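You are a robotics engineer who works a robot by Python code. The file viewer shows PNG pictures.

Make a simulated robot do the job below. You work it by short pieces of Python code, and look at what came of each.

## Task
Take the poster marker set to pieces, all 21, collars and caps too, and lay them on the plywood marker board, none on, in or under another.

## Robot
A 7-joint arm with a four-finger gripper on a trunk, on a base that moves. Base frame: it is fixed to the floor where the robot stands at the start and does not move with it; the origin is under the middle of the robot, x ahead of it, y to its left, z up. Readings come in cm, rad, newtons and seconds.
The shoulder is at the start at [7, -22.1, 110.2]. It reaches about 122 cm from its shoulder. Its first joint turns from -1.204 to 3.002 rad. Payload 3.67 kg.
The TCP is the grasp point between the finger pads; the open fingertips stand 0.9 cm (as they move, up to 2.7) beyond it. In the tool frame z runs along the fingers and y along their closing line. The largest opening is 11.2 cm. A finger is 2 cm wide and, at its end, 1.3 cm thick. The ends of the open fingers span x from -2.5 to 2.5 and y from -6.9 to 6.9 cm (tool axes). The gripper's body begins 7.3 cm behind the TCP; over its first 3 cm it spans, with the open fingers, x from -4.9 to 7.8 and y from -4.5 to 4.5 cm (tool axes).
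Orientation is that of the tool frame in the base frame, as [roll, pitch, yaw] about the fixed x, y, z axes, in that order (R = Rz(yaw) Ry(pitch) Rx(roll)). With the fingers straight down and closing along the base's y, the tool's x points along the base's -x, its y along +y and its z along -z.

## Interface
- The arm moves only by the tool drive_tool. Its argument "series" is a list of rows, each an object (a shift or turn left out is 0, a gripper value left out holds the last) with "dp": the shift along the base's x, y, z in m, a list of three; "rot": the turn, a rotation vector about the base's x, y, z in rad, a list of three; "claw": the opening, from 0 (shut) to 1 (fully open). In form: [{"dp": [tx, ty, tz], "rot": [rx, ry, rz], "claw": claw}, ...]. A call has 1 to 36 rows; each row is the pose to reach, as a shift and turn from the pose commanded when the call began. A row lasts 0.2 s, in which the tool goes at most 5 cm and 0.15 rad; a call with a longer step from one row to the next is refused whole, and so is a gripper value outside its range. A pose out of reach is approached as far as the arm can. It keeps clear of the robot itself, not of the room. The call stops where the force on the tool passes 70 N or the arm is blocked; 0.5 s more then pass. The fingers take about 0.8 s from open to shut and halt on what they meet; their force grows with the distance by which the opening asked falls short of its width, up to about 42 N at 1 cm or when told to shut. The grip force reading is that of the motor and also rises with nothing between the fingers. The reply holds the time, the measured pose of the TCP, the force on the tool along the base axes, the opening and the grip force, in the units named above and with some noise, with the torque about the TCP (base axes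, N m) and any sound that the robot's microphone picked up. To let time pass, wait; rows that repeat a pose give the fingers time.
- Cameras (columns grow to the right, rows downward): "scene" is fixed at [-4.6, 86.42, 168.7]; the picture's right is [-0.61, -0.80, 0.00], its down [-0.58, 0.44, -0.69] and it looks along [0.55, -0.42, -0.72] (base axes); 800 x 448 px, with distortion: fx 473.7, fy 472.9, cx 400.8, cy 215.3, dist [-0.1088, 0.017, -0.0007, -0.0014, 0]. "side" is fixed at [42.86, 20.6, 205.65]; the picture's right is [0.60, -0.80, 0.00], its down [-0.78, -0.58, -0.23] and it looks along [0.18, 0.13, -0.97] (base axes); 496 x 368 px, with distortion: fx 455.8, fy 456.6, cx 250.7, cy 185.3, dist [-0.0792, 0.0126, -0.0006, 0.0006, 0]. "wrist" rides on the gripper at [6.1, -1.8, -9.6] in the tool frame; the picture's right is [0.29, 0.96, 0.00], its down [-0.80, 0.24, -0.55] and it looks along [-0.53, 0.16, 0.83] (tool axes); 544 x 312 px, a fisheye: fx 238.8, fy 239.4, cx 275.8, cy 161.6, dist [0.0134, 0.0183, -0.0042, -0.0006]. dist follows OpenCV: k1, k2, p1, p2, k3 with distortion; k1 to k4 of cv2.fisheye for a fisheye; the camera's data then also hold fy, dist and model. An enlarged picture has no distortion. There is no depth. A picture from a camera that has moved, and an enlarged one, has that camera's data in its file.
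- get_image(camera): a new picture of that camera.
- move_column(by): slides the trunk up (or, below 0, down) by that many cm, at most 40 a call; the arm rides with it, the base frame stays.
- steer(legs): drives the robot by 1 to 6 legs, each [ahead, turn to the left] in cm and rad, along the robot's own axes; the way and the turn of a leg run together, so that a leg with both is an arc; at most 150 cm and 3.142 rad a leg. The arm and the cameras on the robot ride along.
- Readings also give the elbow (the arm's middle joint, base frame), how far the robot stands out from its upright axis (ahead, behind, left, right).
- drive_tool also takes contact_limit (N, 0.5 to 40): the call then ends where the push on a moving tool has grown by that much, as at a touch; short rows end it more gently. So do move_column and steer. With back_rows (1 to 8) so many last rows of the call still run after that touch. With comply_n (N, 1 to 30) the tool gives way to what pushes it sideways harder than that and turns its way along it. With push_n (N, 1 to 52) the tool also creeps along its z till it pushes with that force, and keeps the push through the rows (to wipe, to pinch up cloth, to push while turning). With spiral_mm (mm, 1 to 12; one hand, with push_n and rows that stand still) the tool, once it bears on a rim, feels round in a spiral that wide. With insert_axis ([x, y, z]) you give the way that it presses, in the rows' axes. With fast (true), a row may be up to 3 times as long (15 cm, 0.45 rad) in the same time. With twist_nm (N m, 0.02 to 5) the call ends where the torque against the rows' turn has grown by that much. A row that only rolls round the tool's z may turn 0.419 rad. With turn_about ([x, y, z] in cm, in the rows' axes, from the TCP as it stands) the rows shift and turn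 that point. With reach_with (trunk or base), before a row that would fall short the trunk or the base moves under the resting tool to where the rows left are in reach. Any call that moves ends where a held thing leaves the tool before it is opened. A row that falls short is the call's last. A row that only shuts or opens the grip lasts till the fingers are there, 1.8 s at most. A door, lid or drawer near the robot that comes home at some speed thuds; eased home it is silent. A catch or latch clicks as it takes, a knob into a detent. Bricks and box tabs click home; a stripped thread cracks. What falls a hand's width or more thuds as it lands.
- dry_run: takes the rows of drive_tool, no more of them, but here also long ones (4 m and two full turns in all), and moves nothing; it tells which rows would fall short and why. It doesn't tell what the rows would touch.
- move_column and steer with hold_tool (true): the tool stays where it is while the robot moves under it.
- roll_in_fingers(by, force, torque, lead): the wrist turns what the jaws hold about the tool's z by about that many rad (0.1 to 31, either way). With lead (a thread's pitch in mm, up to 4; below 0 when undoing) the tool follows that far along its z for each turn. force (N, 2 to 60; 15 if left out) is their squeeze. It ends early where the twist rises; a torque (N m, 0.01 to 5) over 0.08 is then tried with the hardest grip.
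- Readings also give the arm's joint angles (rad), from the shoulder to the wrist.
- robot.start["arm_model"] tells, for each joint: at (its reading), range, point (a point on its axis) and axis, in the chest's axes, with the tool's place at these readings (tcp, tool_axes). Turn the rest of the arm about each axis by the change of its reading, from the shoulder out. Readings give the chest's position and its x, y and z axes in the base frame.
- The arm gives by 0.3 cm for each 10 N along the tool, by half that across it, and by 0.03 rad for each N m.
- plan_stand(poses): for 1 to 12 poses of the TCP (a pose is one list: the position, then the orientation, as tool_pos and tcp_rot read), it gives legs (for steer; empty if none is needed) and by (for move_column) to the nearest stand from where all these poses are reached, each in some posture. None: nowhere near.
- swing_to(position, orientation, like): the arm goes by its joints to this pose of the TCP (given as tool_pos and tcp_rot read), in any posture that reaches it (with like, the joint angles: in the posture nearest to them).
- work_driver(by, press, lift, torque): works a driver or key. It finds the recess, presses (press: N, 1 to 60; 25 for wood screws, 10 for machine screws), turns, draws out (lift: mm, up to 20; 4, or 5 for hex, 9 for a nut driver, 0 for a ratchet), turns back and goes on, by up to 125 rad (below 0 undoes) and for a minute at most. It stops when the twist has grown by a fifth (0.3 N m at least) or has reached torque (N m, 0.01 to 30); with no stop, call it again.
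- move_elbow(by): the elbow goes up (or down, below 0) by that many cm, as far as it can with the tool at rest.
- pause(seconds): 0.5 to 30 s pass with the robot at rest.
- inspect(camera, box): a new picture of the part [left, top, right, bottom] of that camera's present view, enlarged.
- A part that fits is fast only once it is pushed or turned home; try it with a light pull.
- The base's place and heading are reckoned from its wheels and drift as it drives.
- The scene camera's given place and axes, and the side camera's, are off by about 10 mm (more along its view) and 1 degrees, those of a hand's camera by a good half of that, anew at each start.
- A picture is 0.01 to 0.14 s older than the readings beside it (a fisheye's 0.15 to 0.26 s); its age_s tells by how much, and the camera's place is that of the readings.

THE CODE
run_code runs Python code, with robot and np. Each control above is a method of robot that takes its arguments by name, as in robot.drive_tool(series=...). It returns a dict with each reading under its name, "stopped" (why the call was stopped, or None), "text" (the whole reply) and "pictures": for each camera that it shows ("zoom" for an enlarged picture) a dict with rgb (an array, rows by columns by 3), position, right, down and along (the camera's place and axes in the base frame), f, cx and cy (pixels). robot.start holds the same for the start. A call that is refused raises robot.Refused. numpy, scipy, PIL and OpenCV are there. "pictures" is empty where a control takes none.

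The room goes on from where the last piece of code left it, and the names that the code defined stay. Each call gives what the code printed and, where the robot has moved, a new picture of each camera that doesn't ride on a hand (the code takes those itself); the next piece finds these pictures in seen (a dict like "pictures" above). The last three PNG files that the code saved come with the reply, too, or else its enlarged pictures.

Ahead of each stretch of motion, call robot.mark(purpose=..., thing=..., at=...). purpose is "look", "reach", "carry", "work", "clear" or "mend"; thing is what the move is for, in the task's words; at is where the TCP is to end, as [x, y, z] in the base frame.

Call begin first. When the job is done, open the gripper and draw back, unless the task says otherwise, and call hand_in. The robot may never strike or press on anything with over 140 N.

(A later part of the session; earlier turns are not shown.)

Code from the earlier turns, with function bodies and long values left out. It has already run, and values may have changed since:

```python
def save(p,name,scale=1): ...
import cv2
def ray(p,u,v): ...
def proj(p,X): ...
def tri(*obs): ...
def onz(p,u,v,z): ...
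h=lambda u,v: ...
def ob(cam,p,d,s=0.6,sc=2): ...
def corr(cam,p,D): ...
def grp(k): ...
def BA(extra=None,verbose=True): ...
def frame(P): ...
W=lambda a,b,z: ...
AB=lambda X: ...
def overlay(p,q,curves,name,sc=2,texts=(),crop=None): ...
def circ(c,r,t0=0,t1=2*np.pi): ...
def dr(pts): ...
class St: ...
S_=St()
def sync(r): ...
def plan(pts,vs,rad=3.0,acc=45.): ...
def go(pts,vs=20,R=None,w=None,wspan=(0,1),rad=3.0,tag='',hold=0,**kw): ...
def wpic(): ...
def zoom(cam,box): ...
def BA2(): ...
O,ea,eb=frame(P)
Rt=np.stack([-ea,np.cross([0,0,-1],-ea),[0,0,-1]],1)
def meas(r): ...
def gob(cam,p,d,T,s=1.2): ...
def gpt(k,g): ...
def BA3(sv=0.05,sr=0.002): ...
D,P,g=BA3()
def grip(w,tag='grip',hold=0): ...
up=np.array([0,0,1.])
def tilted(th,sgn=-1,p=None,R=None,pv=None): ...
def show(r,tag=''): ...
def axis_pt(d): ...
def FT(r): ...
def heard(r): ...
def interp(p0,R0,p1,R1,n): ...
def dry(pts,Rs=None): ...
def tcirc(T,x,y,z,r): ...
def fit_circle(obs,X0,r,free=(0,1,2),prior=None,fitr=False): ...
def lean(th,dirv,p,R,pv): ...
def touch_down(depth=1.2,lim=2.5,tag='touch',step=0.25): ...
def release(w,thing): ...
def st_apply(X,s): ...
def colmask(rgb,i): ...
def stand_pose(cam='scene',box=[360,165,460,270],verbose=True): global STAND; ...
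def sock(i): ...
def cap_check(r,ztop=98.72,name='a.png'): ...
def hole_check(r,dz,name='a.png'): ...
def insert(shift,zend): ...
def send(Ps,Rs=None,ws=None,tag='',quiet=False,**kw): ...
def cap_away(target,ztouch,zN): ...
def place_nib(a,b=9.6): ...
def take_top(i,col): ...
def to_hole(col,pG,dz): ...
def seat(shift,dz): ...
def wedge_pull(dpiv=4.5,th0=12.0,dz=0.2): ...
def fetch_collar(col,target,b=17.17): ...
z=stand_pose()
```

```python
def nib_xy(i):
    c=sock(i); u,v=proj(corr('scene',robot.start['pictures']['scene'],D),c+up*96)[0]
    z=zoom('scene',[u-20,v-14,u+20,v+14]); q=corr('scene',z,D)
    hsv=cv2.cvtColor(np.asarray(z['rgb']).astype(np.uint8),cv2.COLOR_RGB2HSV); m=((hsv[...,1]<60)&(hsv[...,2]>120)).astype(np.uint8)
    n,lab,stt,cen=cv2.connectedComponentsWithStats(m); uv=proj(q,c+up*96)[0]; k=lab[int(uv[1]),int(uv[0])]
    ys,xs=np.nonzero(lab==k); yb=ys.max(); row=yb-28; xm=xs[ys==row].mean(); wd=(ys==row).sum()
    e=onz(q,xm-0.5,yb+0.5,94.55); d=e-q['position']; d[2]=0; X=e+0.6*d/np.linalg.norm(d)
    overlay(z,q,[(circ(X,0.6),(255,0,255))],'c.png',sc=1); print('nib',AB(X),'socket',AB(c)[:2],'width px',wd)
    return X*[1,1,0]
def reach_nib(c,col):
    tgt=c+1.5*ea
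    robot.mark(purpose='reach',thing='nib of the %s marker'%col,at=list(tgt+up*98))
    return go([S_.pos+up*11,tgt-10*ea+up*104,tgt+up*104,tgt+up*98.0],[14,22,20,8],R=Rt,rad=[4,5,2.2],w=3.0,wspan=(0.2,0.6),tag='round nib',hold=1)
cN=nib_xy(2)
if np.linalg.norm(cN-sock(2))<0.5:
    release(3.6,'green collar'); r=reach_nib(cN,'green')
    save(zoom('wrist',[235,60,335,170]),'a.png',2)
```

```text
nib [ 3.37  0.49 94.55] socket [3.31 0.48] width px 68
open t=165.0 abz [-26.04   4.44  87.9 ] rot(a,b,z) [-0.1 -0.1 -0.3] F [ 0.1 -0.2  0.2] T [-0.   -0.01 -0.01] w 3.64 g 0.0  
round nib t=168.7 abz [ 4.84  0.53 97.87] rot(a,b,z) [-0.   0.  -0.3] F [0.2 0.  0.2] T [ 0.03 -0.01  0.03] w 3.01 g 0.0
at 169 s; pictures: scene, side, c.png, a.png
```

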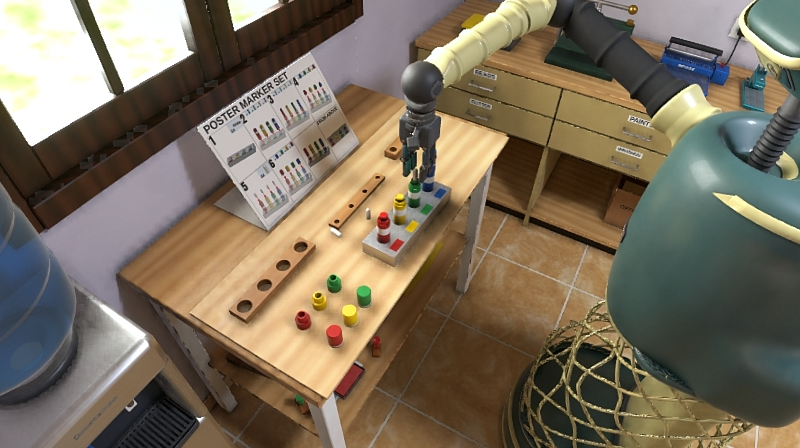

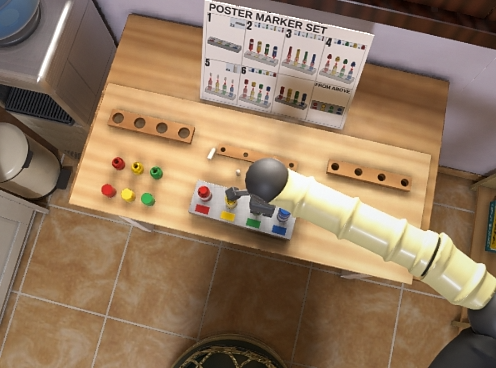

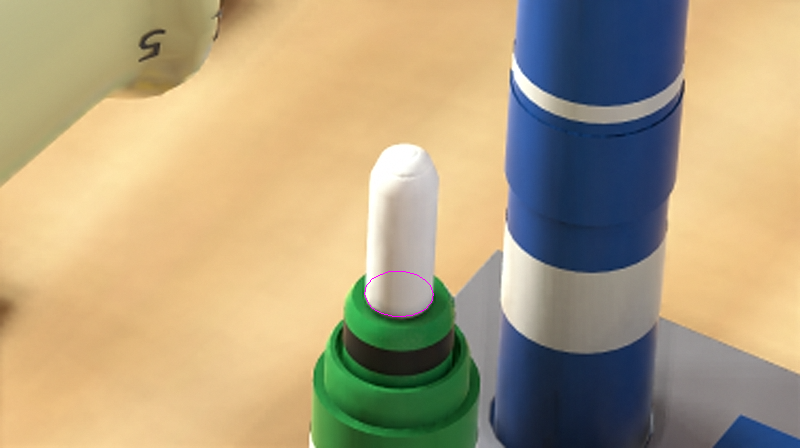

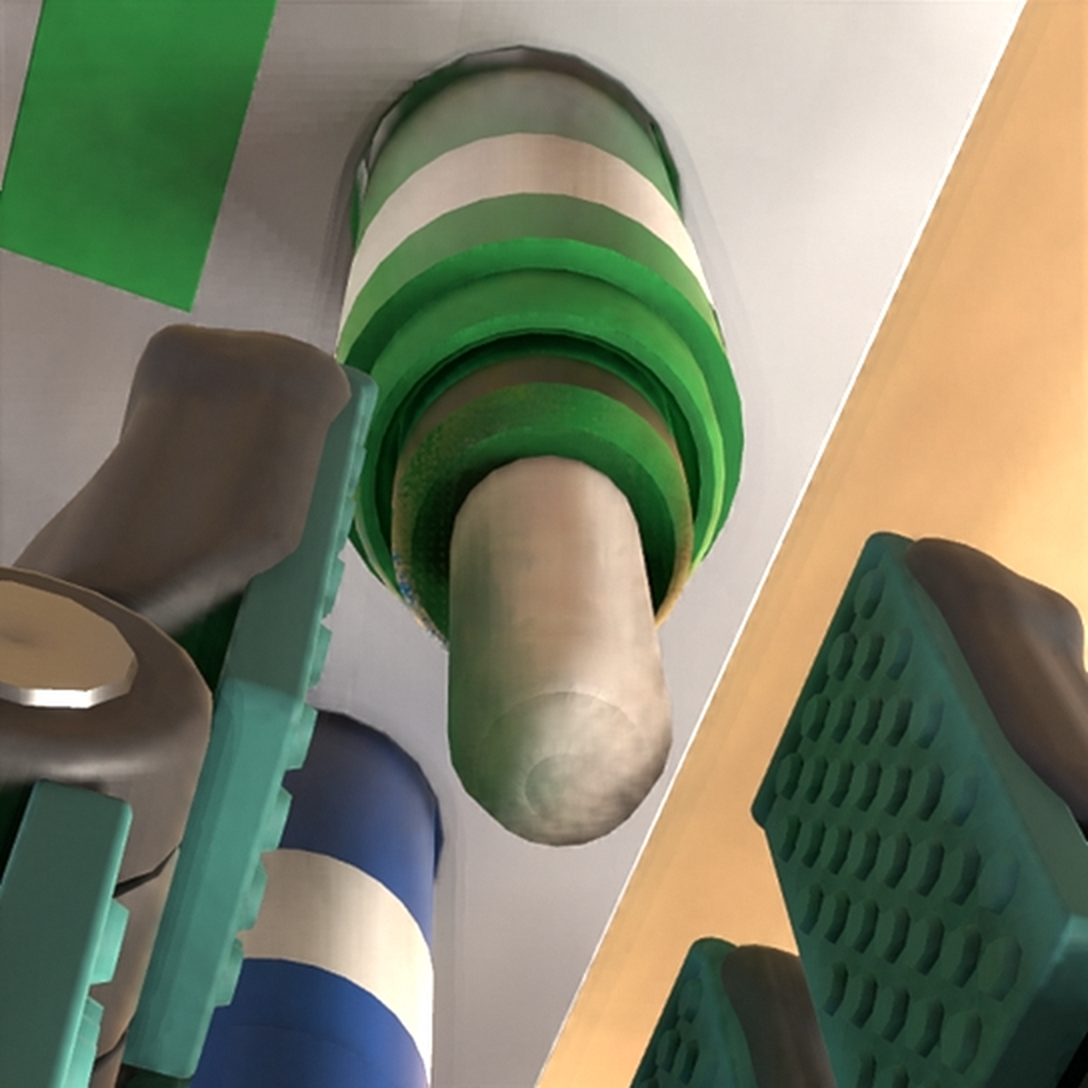

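```python
def grip_nib(db=0.0):
    p=S_.pos+db*eb
    return send([p]*2,[Rt]*2,[1.7,0.65],tag='grip nib')
r=grip_nib(-0.07)
save(zoom('wrist',[235,60,335,170]),'a.png',1)
if 1.0<r['gripper_width']<1.4: r=place_nib(2.0)
save(zoom('scene',[350,170,430,235]),'b.png',1)
```

```text
grip nib t=169.7 abz [ 4.95  0.57 97.91] rot(a,b,z) [ 0.   0.1 -0.3] F [-0.1  0.4 -0.9] T [-0.02  0.01 -0.02] w 1.21 g 17.5  
carry nib t=172.4 abz [ 3.43  9.72 86.38] rot(a,b,z) [ 0.   0.1 -0.3] F [0.  0.3 0. ] T [-0.01 -0.03 -0.02] w 1.21 g 17.1  
touch t=173.6 abz [ 3.47  9.75 86.28] rot(a,b,z) [ 0.   0.1 -0.3] F [-0.9 -0.1  1.2] T [-0.    0.02  0.02] w 1.21 g 17.8 STOP stopped in row 3: the force on the tool changed by as much as was aske
at 174 s; pictures: scene, side, a.png, b.png
```

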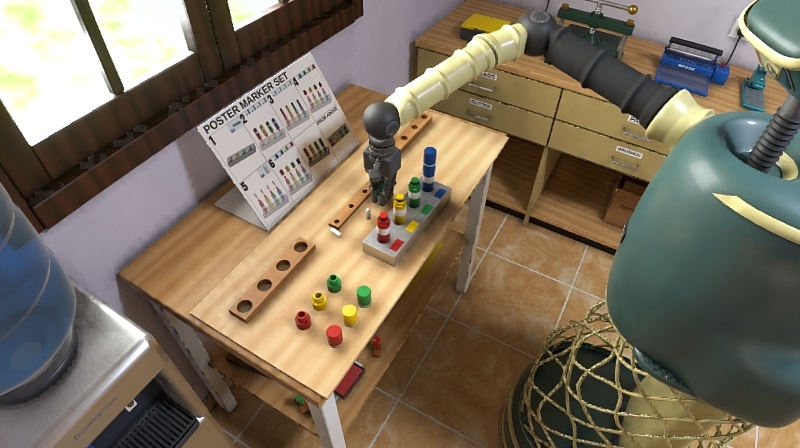

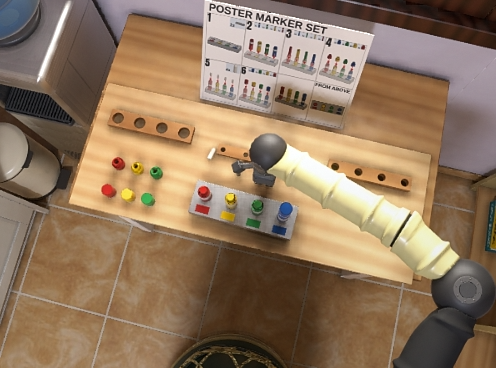

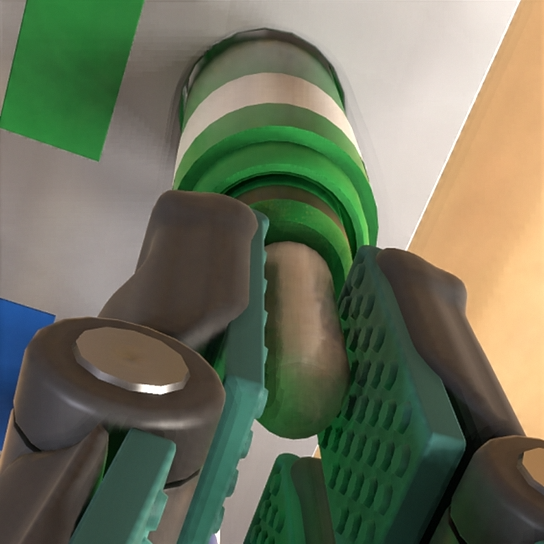

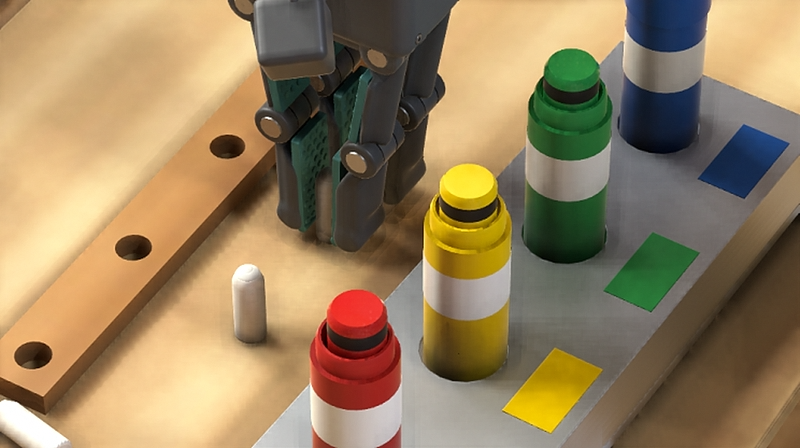

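```python
release(2.7,'nib')
r,pG=take_top(3,'blue')
save(zoom('wrist',[235,60,325,160]),'a.png',1)
save(zoom('scene',[355,145,455,230]),'b.png',2)
```

```text
open t=174.1 abz [ 3.44  9.65 86.02] rot(a,b,z) [-0.   0.1 -0.3] F [ 0.  -0.3  0.3] T [ 0.01 -0.02 -0.03] w 2.67 g 0.1  
to blue t=177.7 abz [10.24  0.14 97.69] rot(a,b,z) [-0.2  0.2 -0.4] F [ 0.3 -0.1  0. ] T [-0.01 -0.03 -0.01] w 4.63 g 0.0  
grip t=178.3 abz [10.26  0.15 97.64] rot(a,b,z) [-0.3  0.2 -0.4] F [0.2 0.1 0.3] T [-0.01  0.05  0.02] w 2.9 g 41.6  
lean t=179.1 abz [ 9.79  0.22 97.82] rot(a,b,z) [-0.1 -0.2 -0.3] F [ 2.9 -1.3 -0.6] T [-0.01 -0.18 -0.01] w 2.9 g 41.2  ['heard: pop']
at 179 s; pictures: scene, side, a.png, b.png
```

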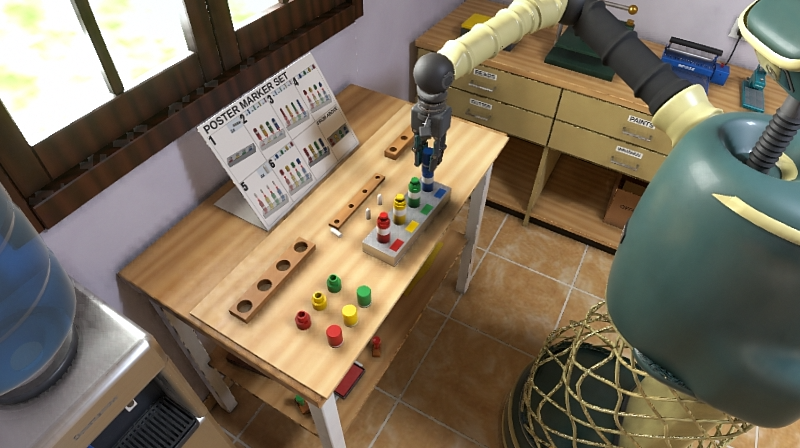

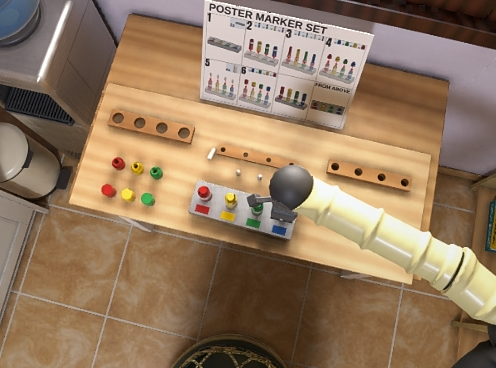

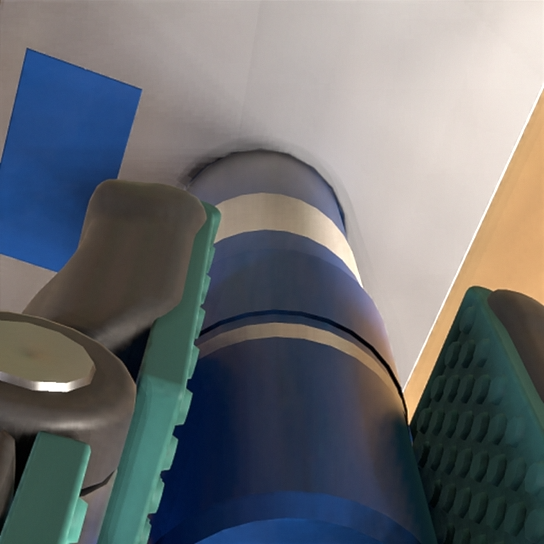

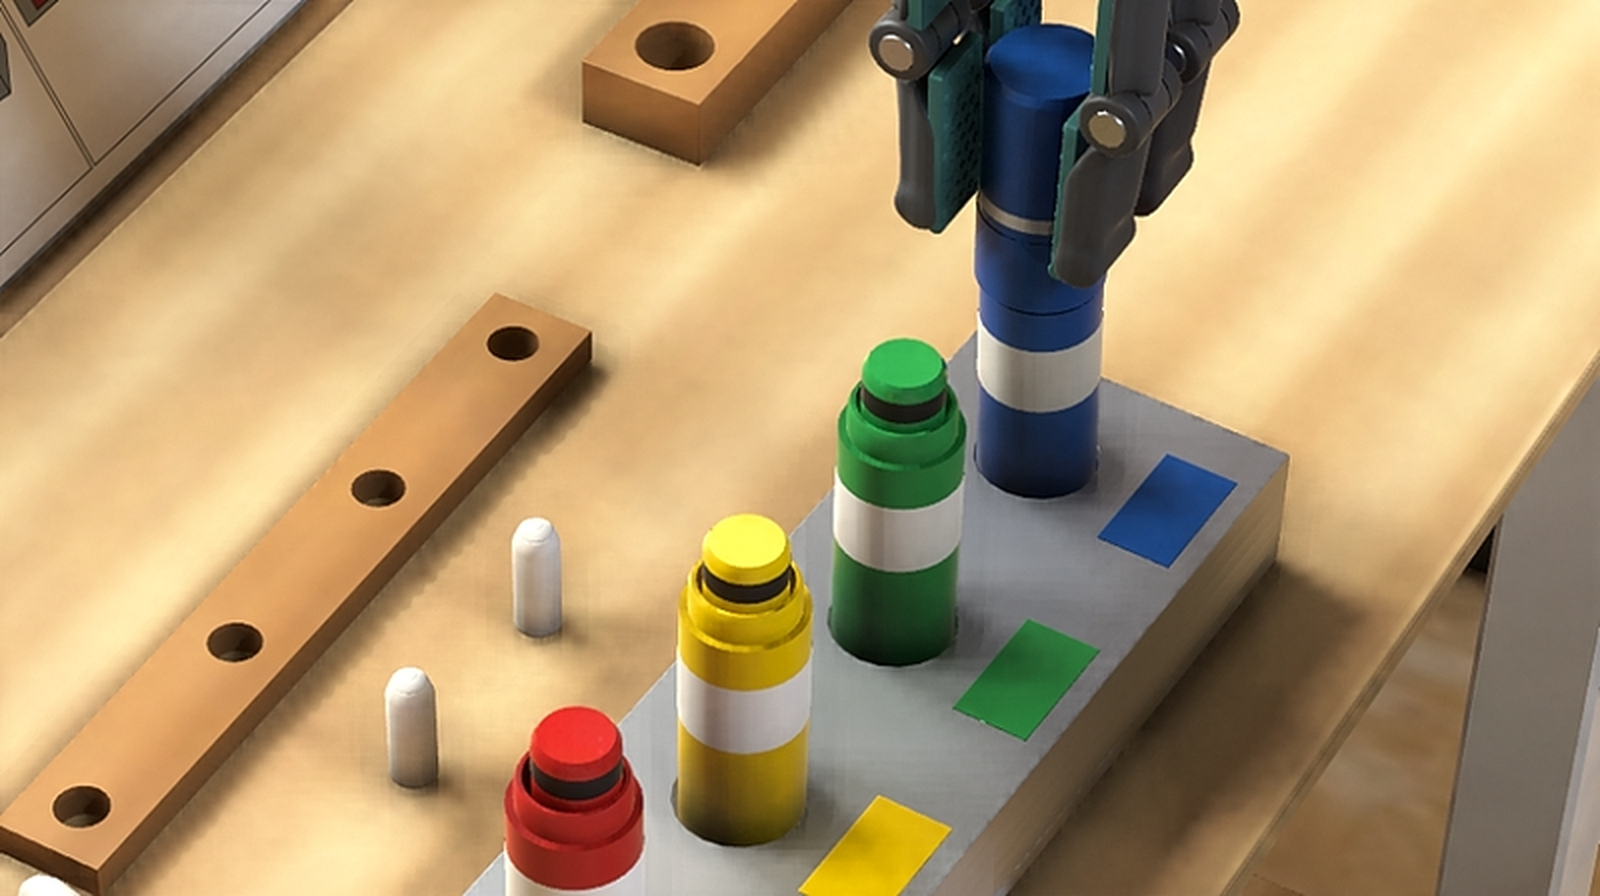

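```python
r=to_hole('blue',pG,5.35)
save(zoom('scene',[360,150,455,250]),'c.png',1)
```

```text
over hole t=184.8 abz [-21.53  17.35  90.2 ] rot(a,b,z) [-0.4  0.1 -0.3] F [-0.1 -0.6 -0.1] T [-0.01  0.   -0.01] w 2.9 g 41.8
at 185 s; pictures: scene, side, b.png, a.png, c.png
```

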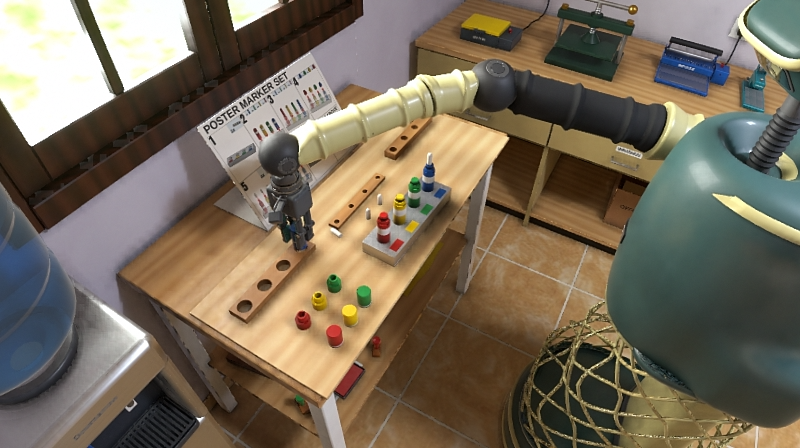

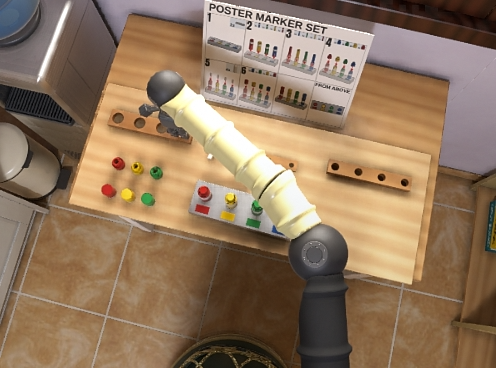

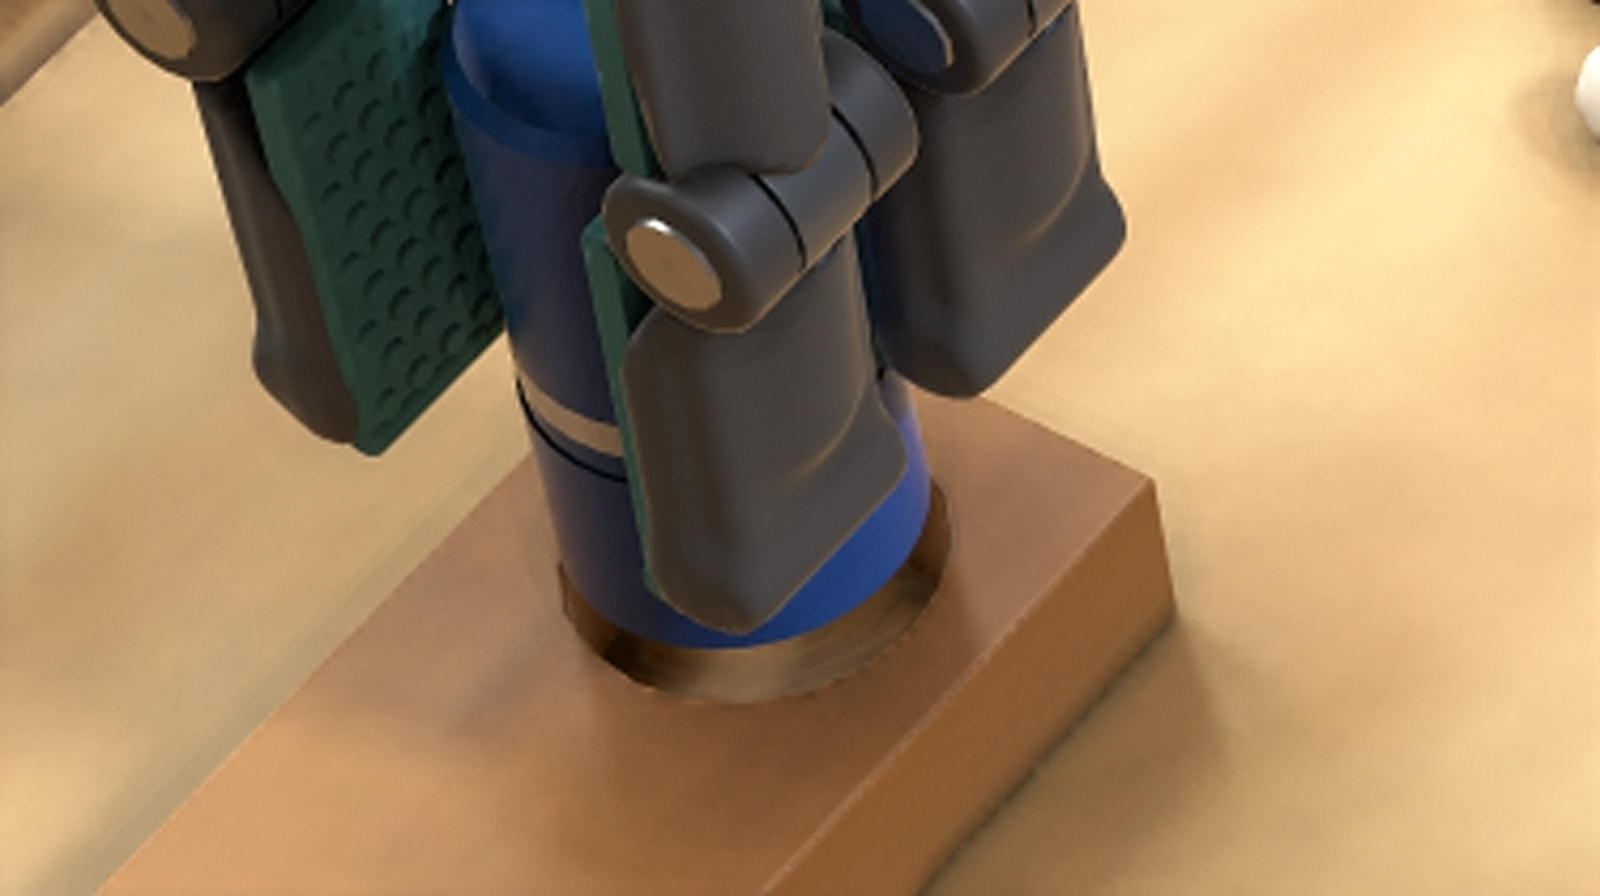

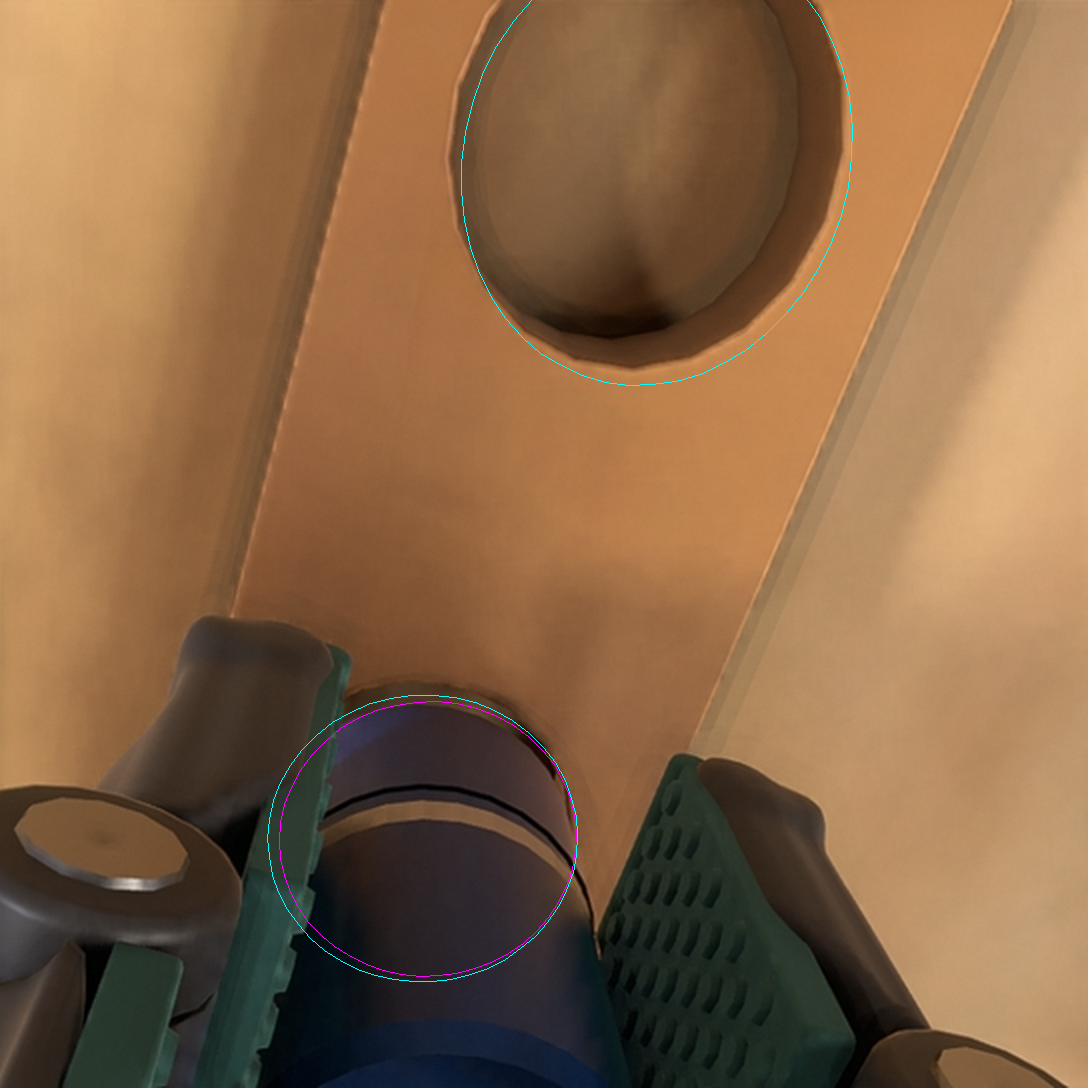

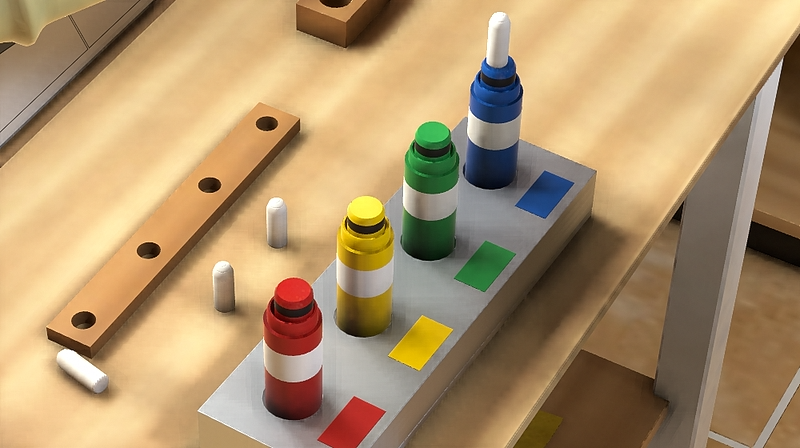

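```python
r=seat(-0.02*eb,5.35)
if r['tool_pos'][2]<88.35:
    robot.mark(purpose='work',thing='blue cap',at=list(S_.pos-1.0*eb+0.8*up))
    r=wedge_pull(dpiv=4.3,th0=12.3,dz=0.15)
save(zoom('scene',[270,222,330,265]),'b.png',2)
```

```text
insert t=186.3 abz [-21.53  17.3   87.93] rot(a,b,z) [-0.4  0.1 -0.3] F [ 1.  -0.5  0.2] T [-0.03 -0.07  0.02] w 2.9 g 41.8  
lean12.3 t=187.5 abz [-21.61  16.5   88.02] rot(a,b,z) [11.4  0.1  0.2] F [0.1 3.5 1.1] T [-0.36 -0.02  0.05] w 2.9 g 41.8  
lean13.6 t=188.1 abz [-21.42  16.43  88.07] rot(a,b,z) [12.9  0.  -0.3] F [-1.5  4.1  3.7] T [-0.46  0.    0.08] w 2.9 g 41.9  
pull t=188.9 abz [-21.54  16.32  88.64] rot(a,b,z) [13.8  0.1 -0.2] F [ 0.7  3.3 -0.6] T [ 0.1   0.01 -0.03] w 2.9 g 42.2  ['heard: pop']
at 189 s; pictures: scene, side, b.png
```

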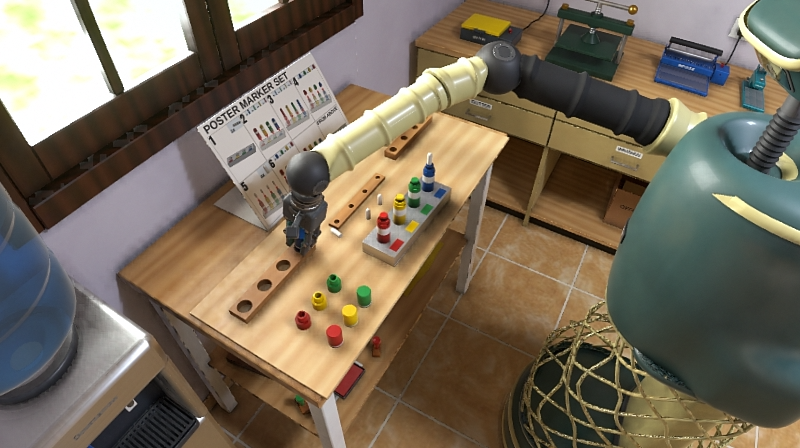

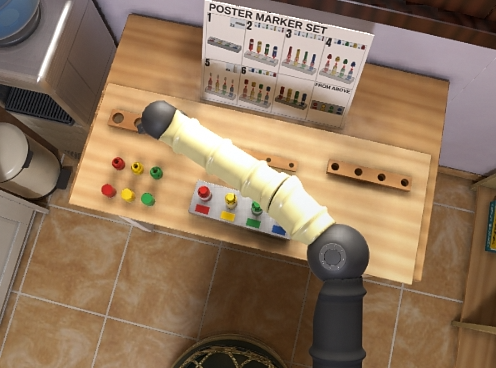

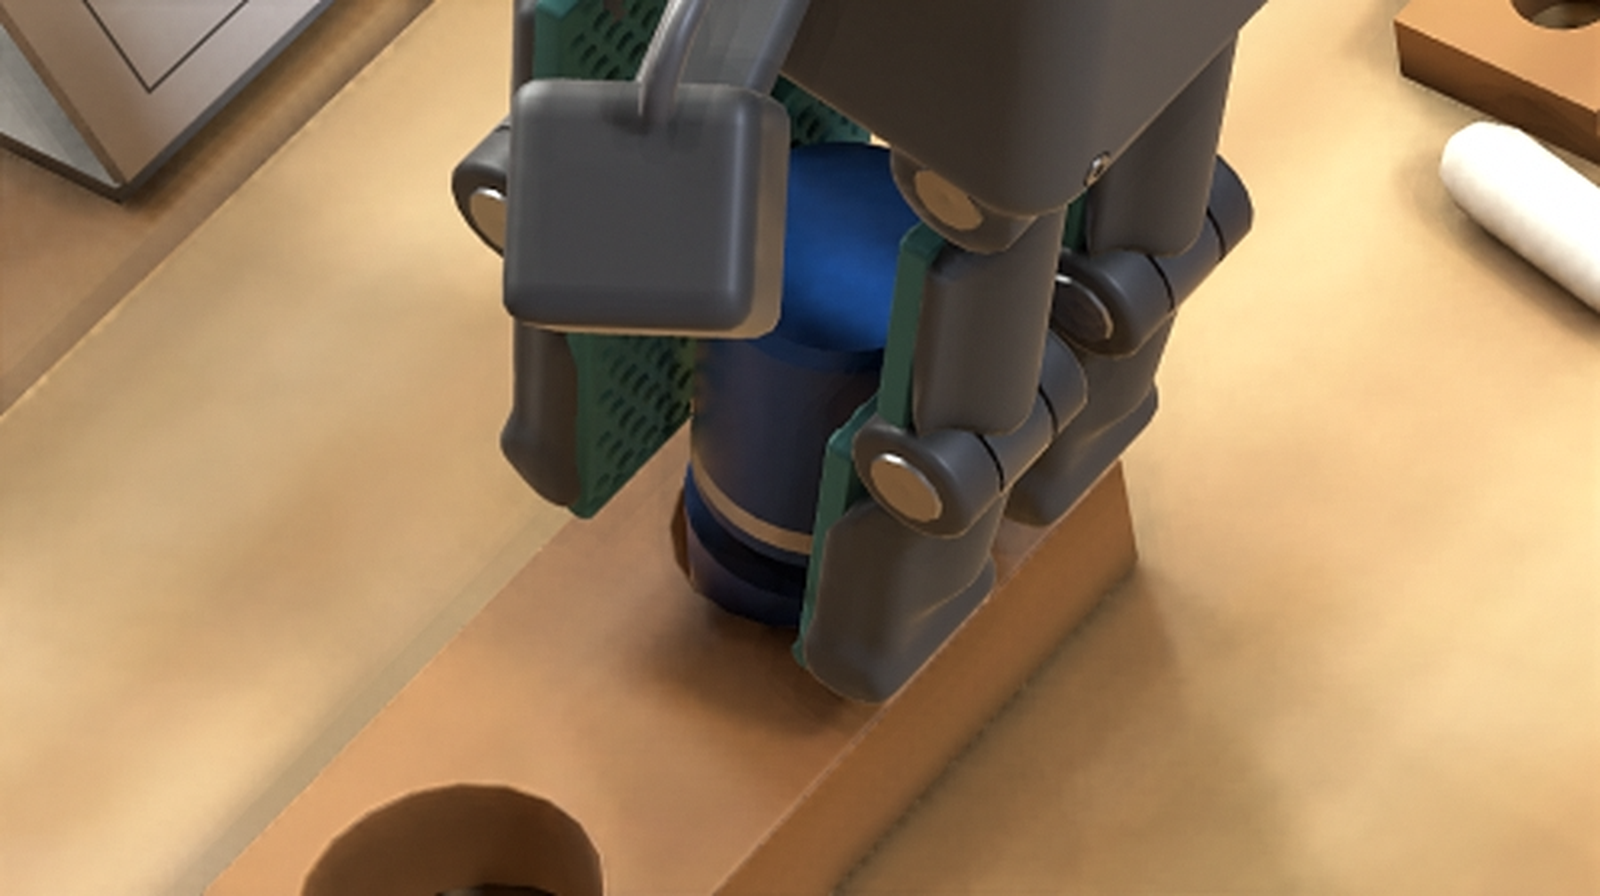

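```python
robot.mark(purpose='carry',thing='blue cap',at=list(W(-20.5,-3.5,85.8)))
r=cap_away(W(-20.5,-3.5,0),85.85,89.15)
save(zoom('scene',[280,228,325,258]),'a.png',1)
```

```text
cap away t=192.6 abz [-20.44  -3.49  86.39] rot(a,b,z) [-0.2 -0.1 -0.3] F [0.2 0.  0.2] T [-0.   -0.01 -0.01] w 2.9 g 41.7  
touch t=193.9 abz [-20.44  -3.42  85.8 ] rot(a,b,z) [-0.1 -0.1 -0.3] F [-0.1  0.5  1.4] T [ 0.02 -0.02  0.02] w 2.9 g 41.6 STOP stopped in row 4: the force on the tool changed by as much as was aske
at 194 s; pictures: scene, side, a.png
```

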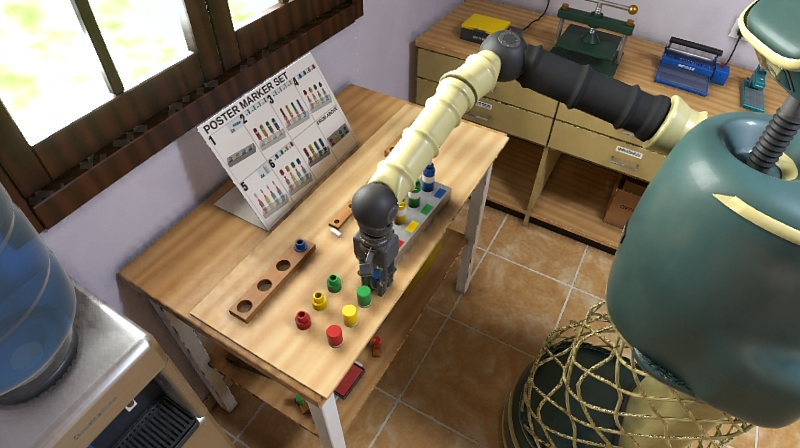

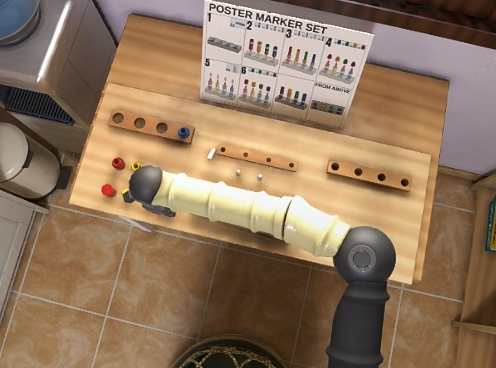

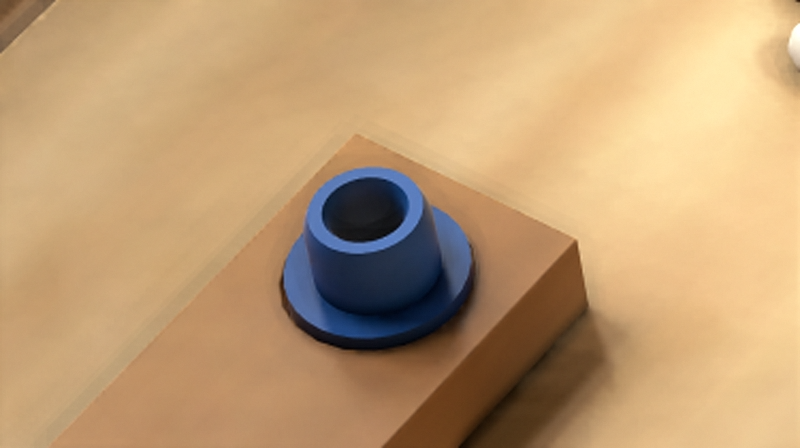

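```python
r=fetch_collar('blue',W(-20.5,4.5,0))
save(zoom('scene',[360,150,455,250]),'b.png',2)
save(zoom('side',[180,140,310,250]),'c.png',2)
```

```text
open t=194.4 abz [-20.43  -3.4   85.77] rot(a,b,z) [-0.2 -0.1 -0.3] F [0.1 0.  0. ] T [ 0.02 -0.03  0.  ] w 4.36 g 0.1  
to collar t=197.3 abz [-21.36  17.22  87.69] rot(a,b,z) [-0.1  0.  -0.3] F [-0.2 -0.6  0.3] T [-0.03  0.03 -0.01] w 3.74 g 0.0  
grip collar t=197.9 abz [-21.43  17.33  87.78] rot(a,b,z) [ 0.  -0.  -0.2] F [-0.6 -0.2  2. ] T [-0.04  0.01 -0.02] w 1.82 g 11.6  
carry t=200.4 abz [-20.65   4.45  88.29] rot(a,b,z) [-0.  -0.1 -0.3] F [0.4 0.4 0.2] T [ 0.    0.03 -0.01] w 1.82 g 11.7  
touch t=201.6 abz [-20.62   4.56  87.93] rot(a,b,z) [ 0.  -0.  -0.1] F [-0.6 -0.1  0.7] T [-0.04  0.01 -0.02] w 1.82 g 11.7 STOP stopped in row 3: the force on the tool changed by as much as was aske
at 202 s; pictures: scene, side, a.png, b.png, c.png
```

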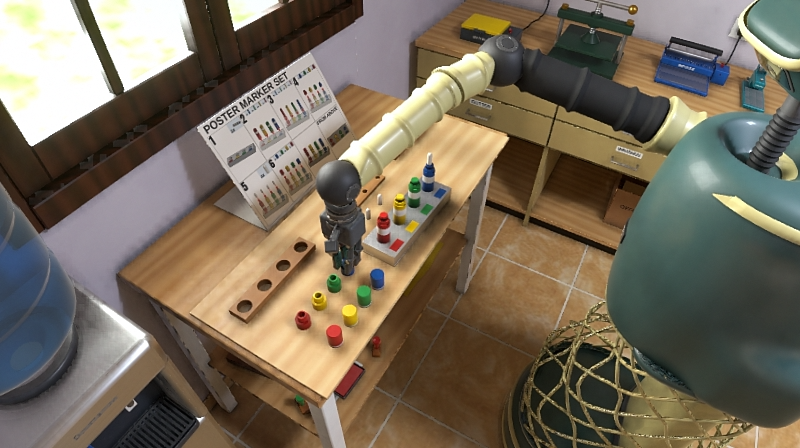

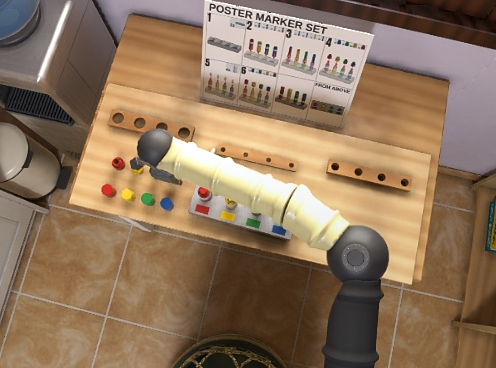

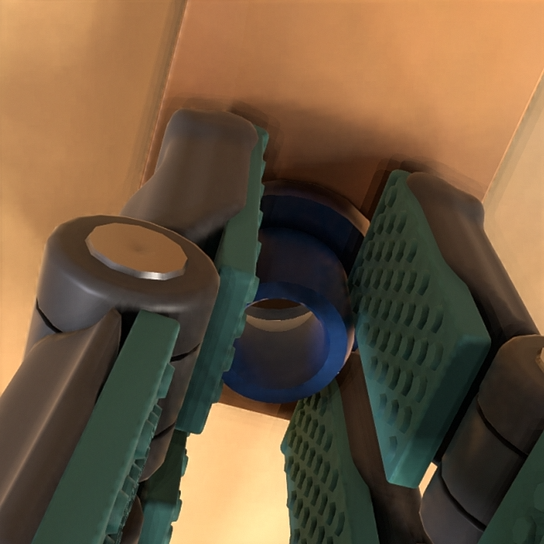

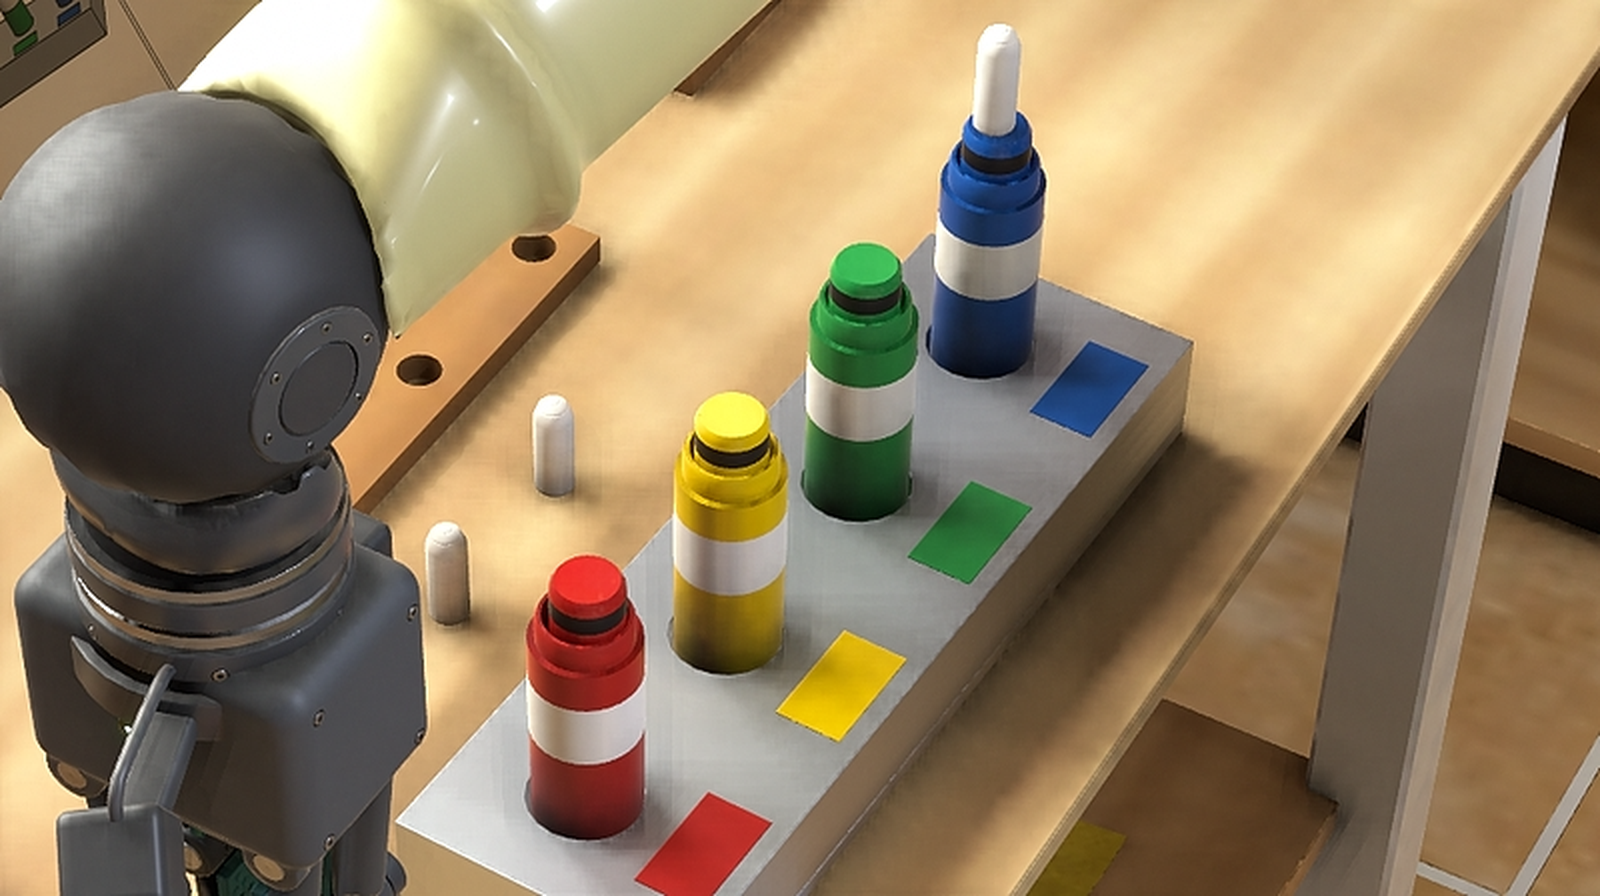

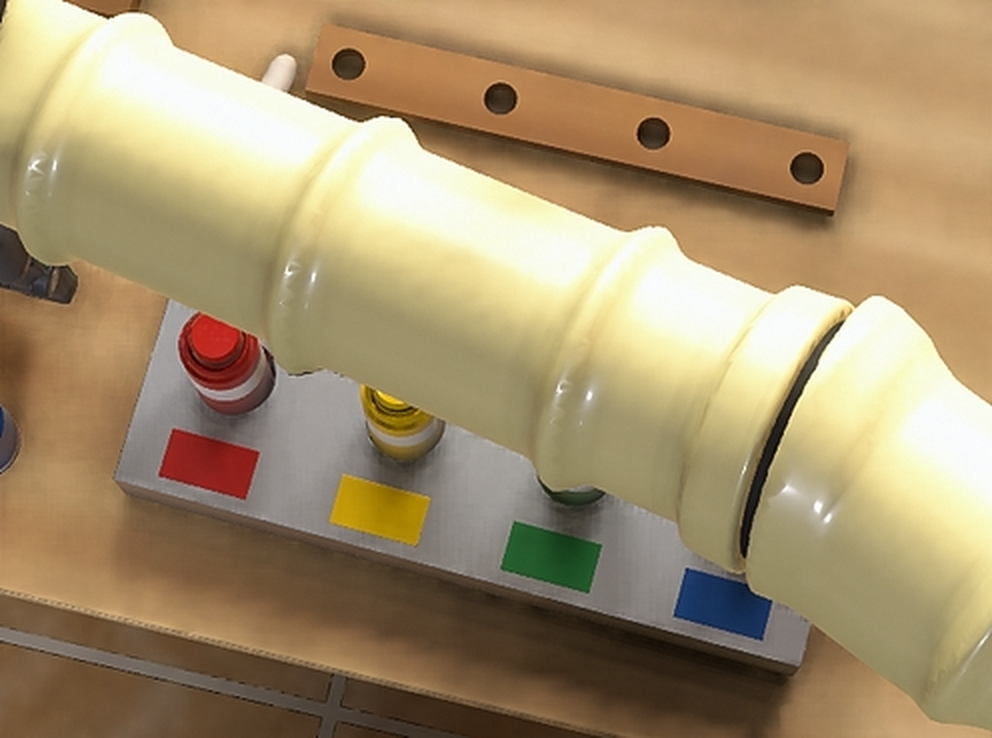

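```python
cN=nib_xy(3)
if np.linalg.norm(cN-sock(3))<0.5:
    release(3.6,'blue collar'); tgt=cN+1.5*ea-0.05*eb
    robot.mark(purpose='reach',thing='nib of the blue marker',at=list(tgt+up*98))
    r=go([S_.pos+up*13.5,tgt-10*ea+up*104,tgt+up*104,tgt+up*98.0],[16,22,20,8],R=Rt,rad=[4,5,2.2],w=3.0,wspan=(0.2,0.6),tag='round nib',hold=1)
    save(zoom('wrist',[235,60,335,170]),'a.png',2)
```

```text
nib [ 6.13 -0.29 94.55] socket [10.26  0.23] width px 5
at 202 s; pictures: c.png
```

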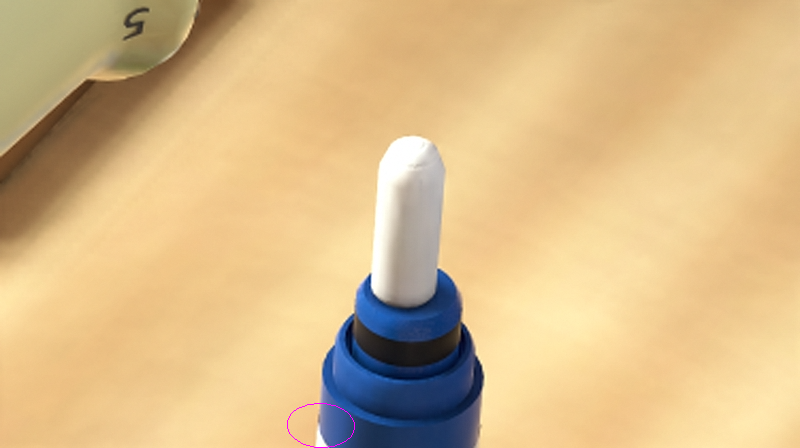

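```python
c=sock(3); u,v=proj(corr('scene',robot.start['pictures']['scene'],D),c+up*96)[0]
z=zoom('scene',[u-20,v-14,u+20,v+14]); q=corr('scene',z,D)
e=onz(q,403.5,307,94.55); d=e-q['position']; d[2]=0; cN=(e+0.6*d/np.linalg.norm(d))*[1,1,0]; print(AB(cN))
if np.linalg.norm(cN-sock(3))<0.5:
    release(3.6,'blue collar'); tgt=cN+1.5*ea-0.03*eb
    robot.mark(purpose='reach',thing='nib of the blue marker',at=list(tgt+up*98))
    r=go([S_.pos+up*13.5,tgt-10*ea+up*104,tgt+up*104,tgt+up*98.0],[16,22,20,8],R=Rt,rad=[4,5,2.2],w=3.0,wspan=(0.2,0.6),tag='round nib',hold=1)
    save(zoom('wrist',[235,60,335,170]),'a.png',2)
```

```text
[10.35  0.22  0.  ]
open t=202.1 abz [-20.6    4.58  87.9 ] rot(a,b,z) [ 0.  -0.  -0.1] F [-0.2 -0.1  0.5] T [-0.03  0.   -0.02] w 3.64 g 0.0  
round nib t=206.0 abz [11.84  0.19 97.98] rot(a,b,z) [-0.1  0.2 -0.2] F [ 0.5  0.2 -0.2] T [-0.03  0.    0.03] w 3.07 g 0.1
at 206 s; pictures: scene, side, a.png
```

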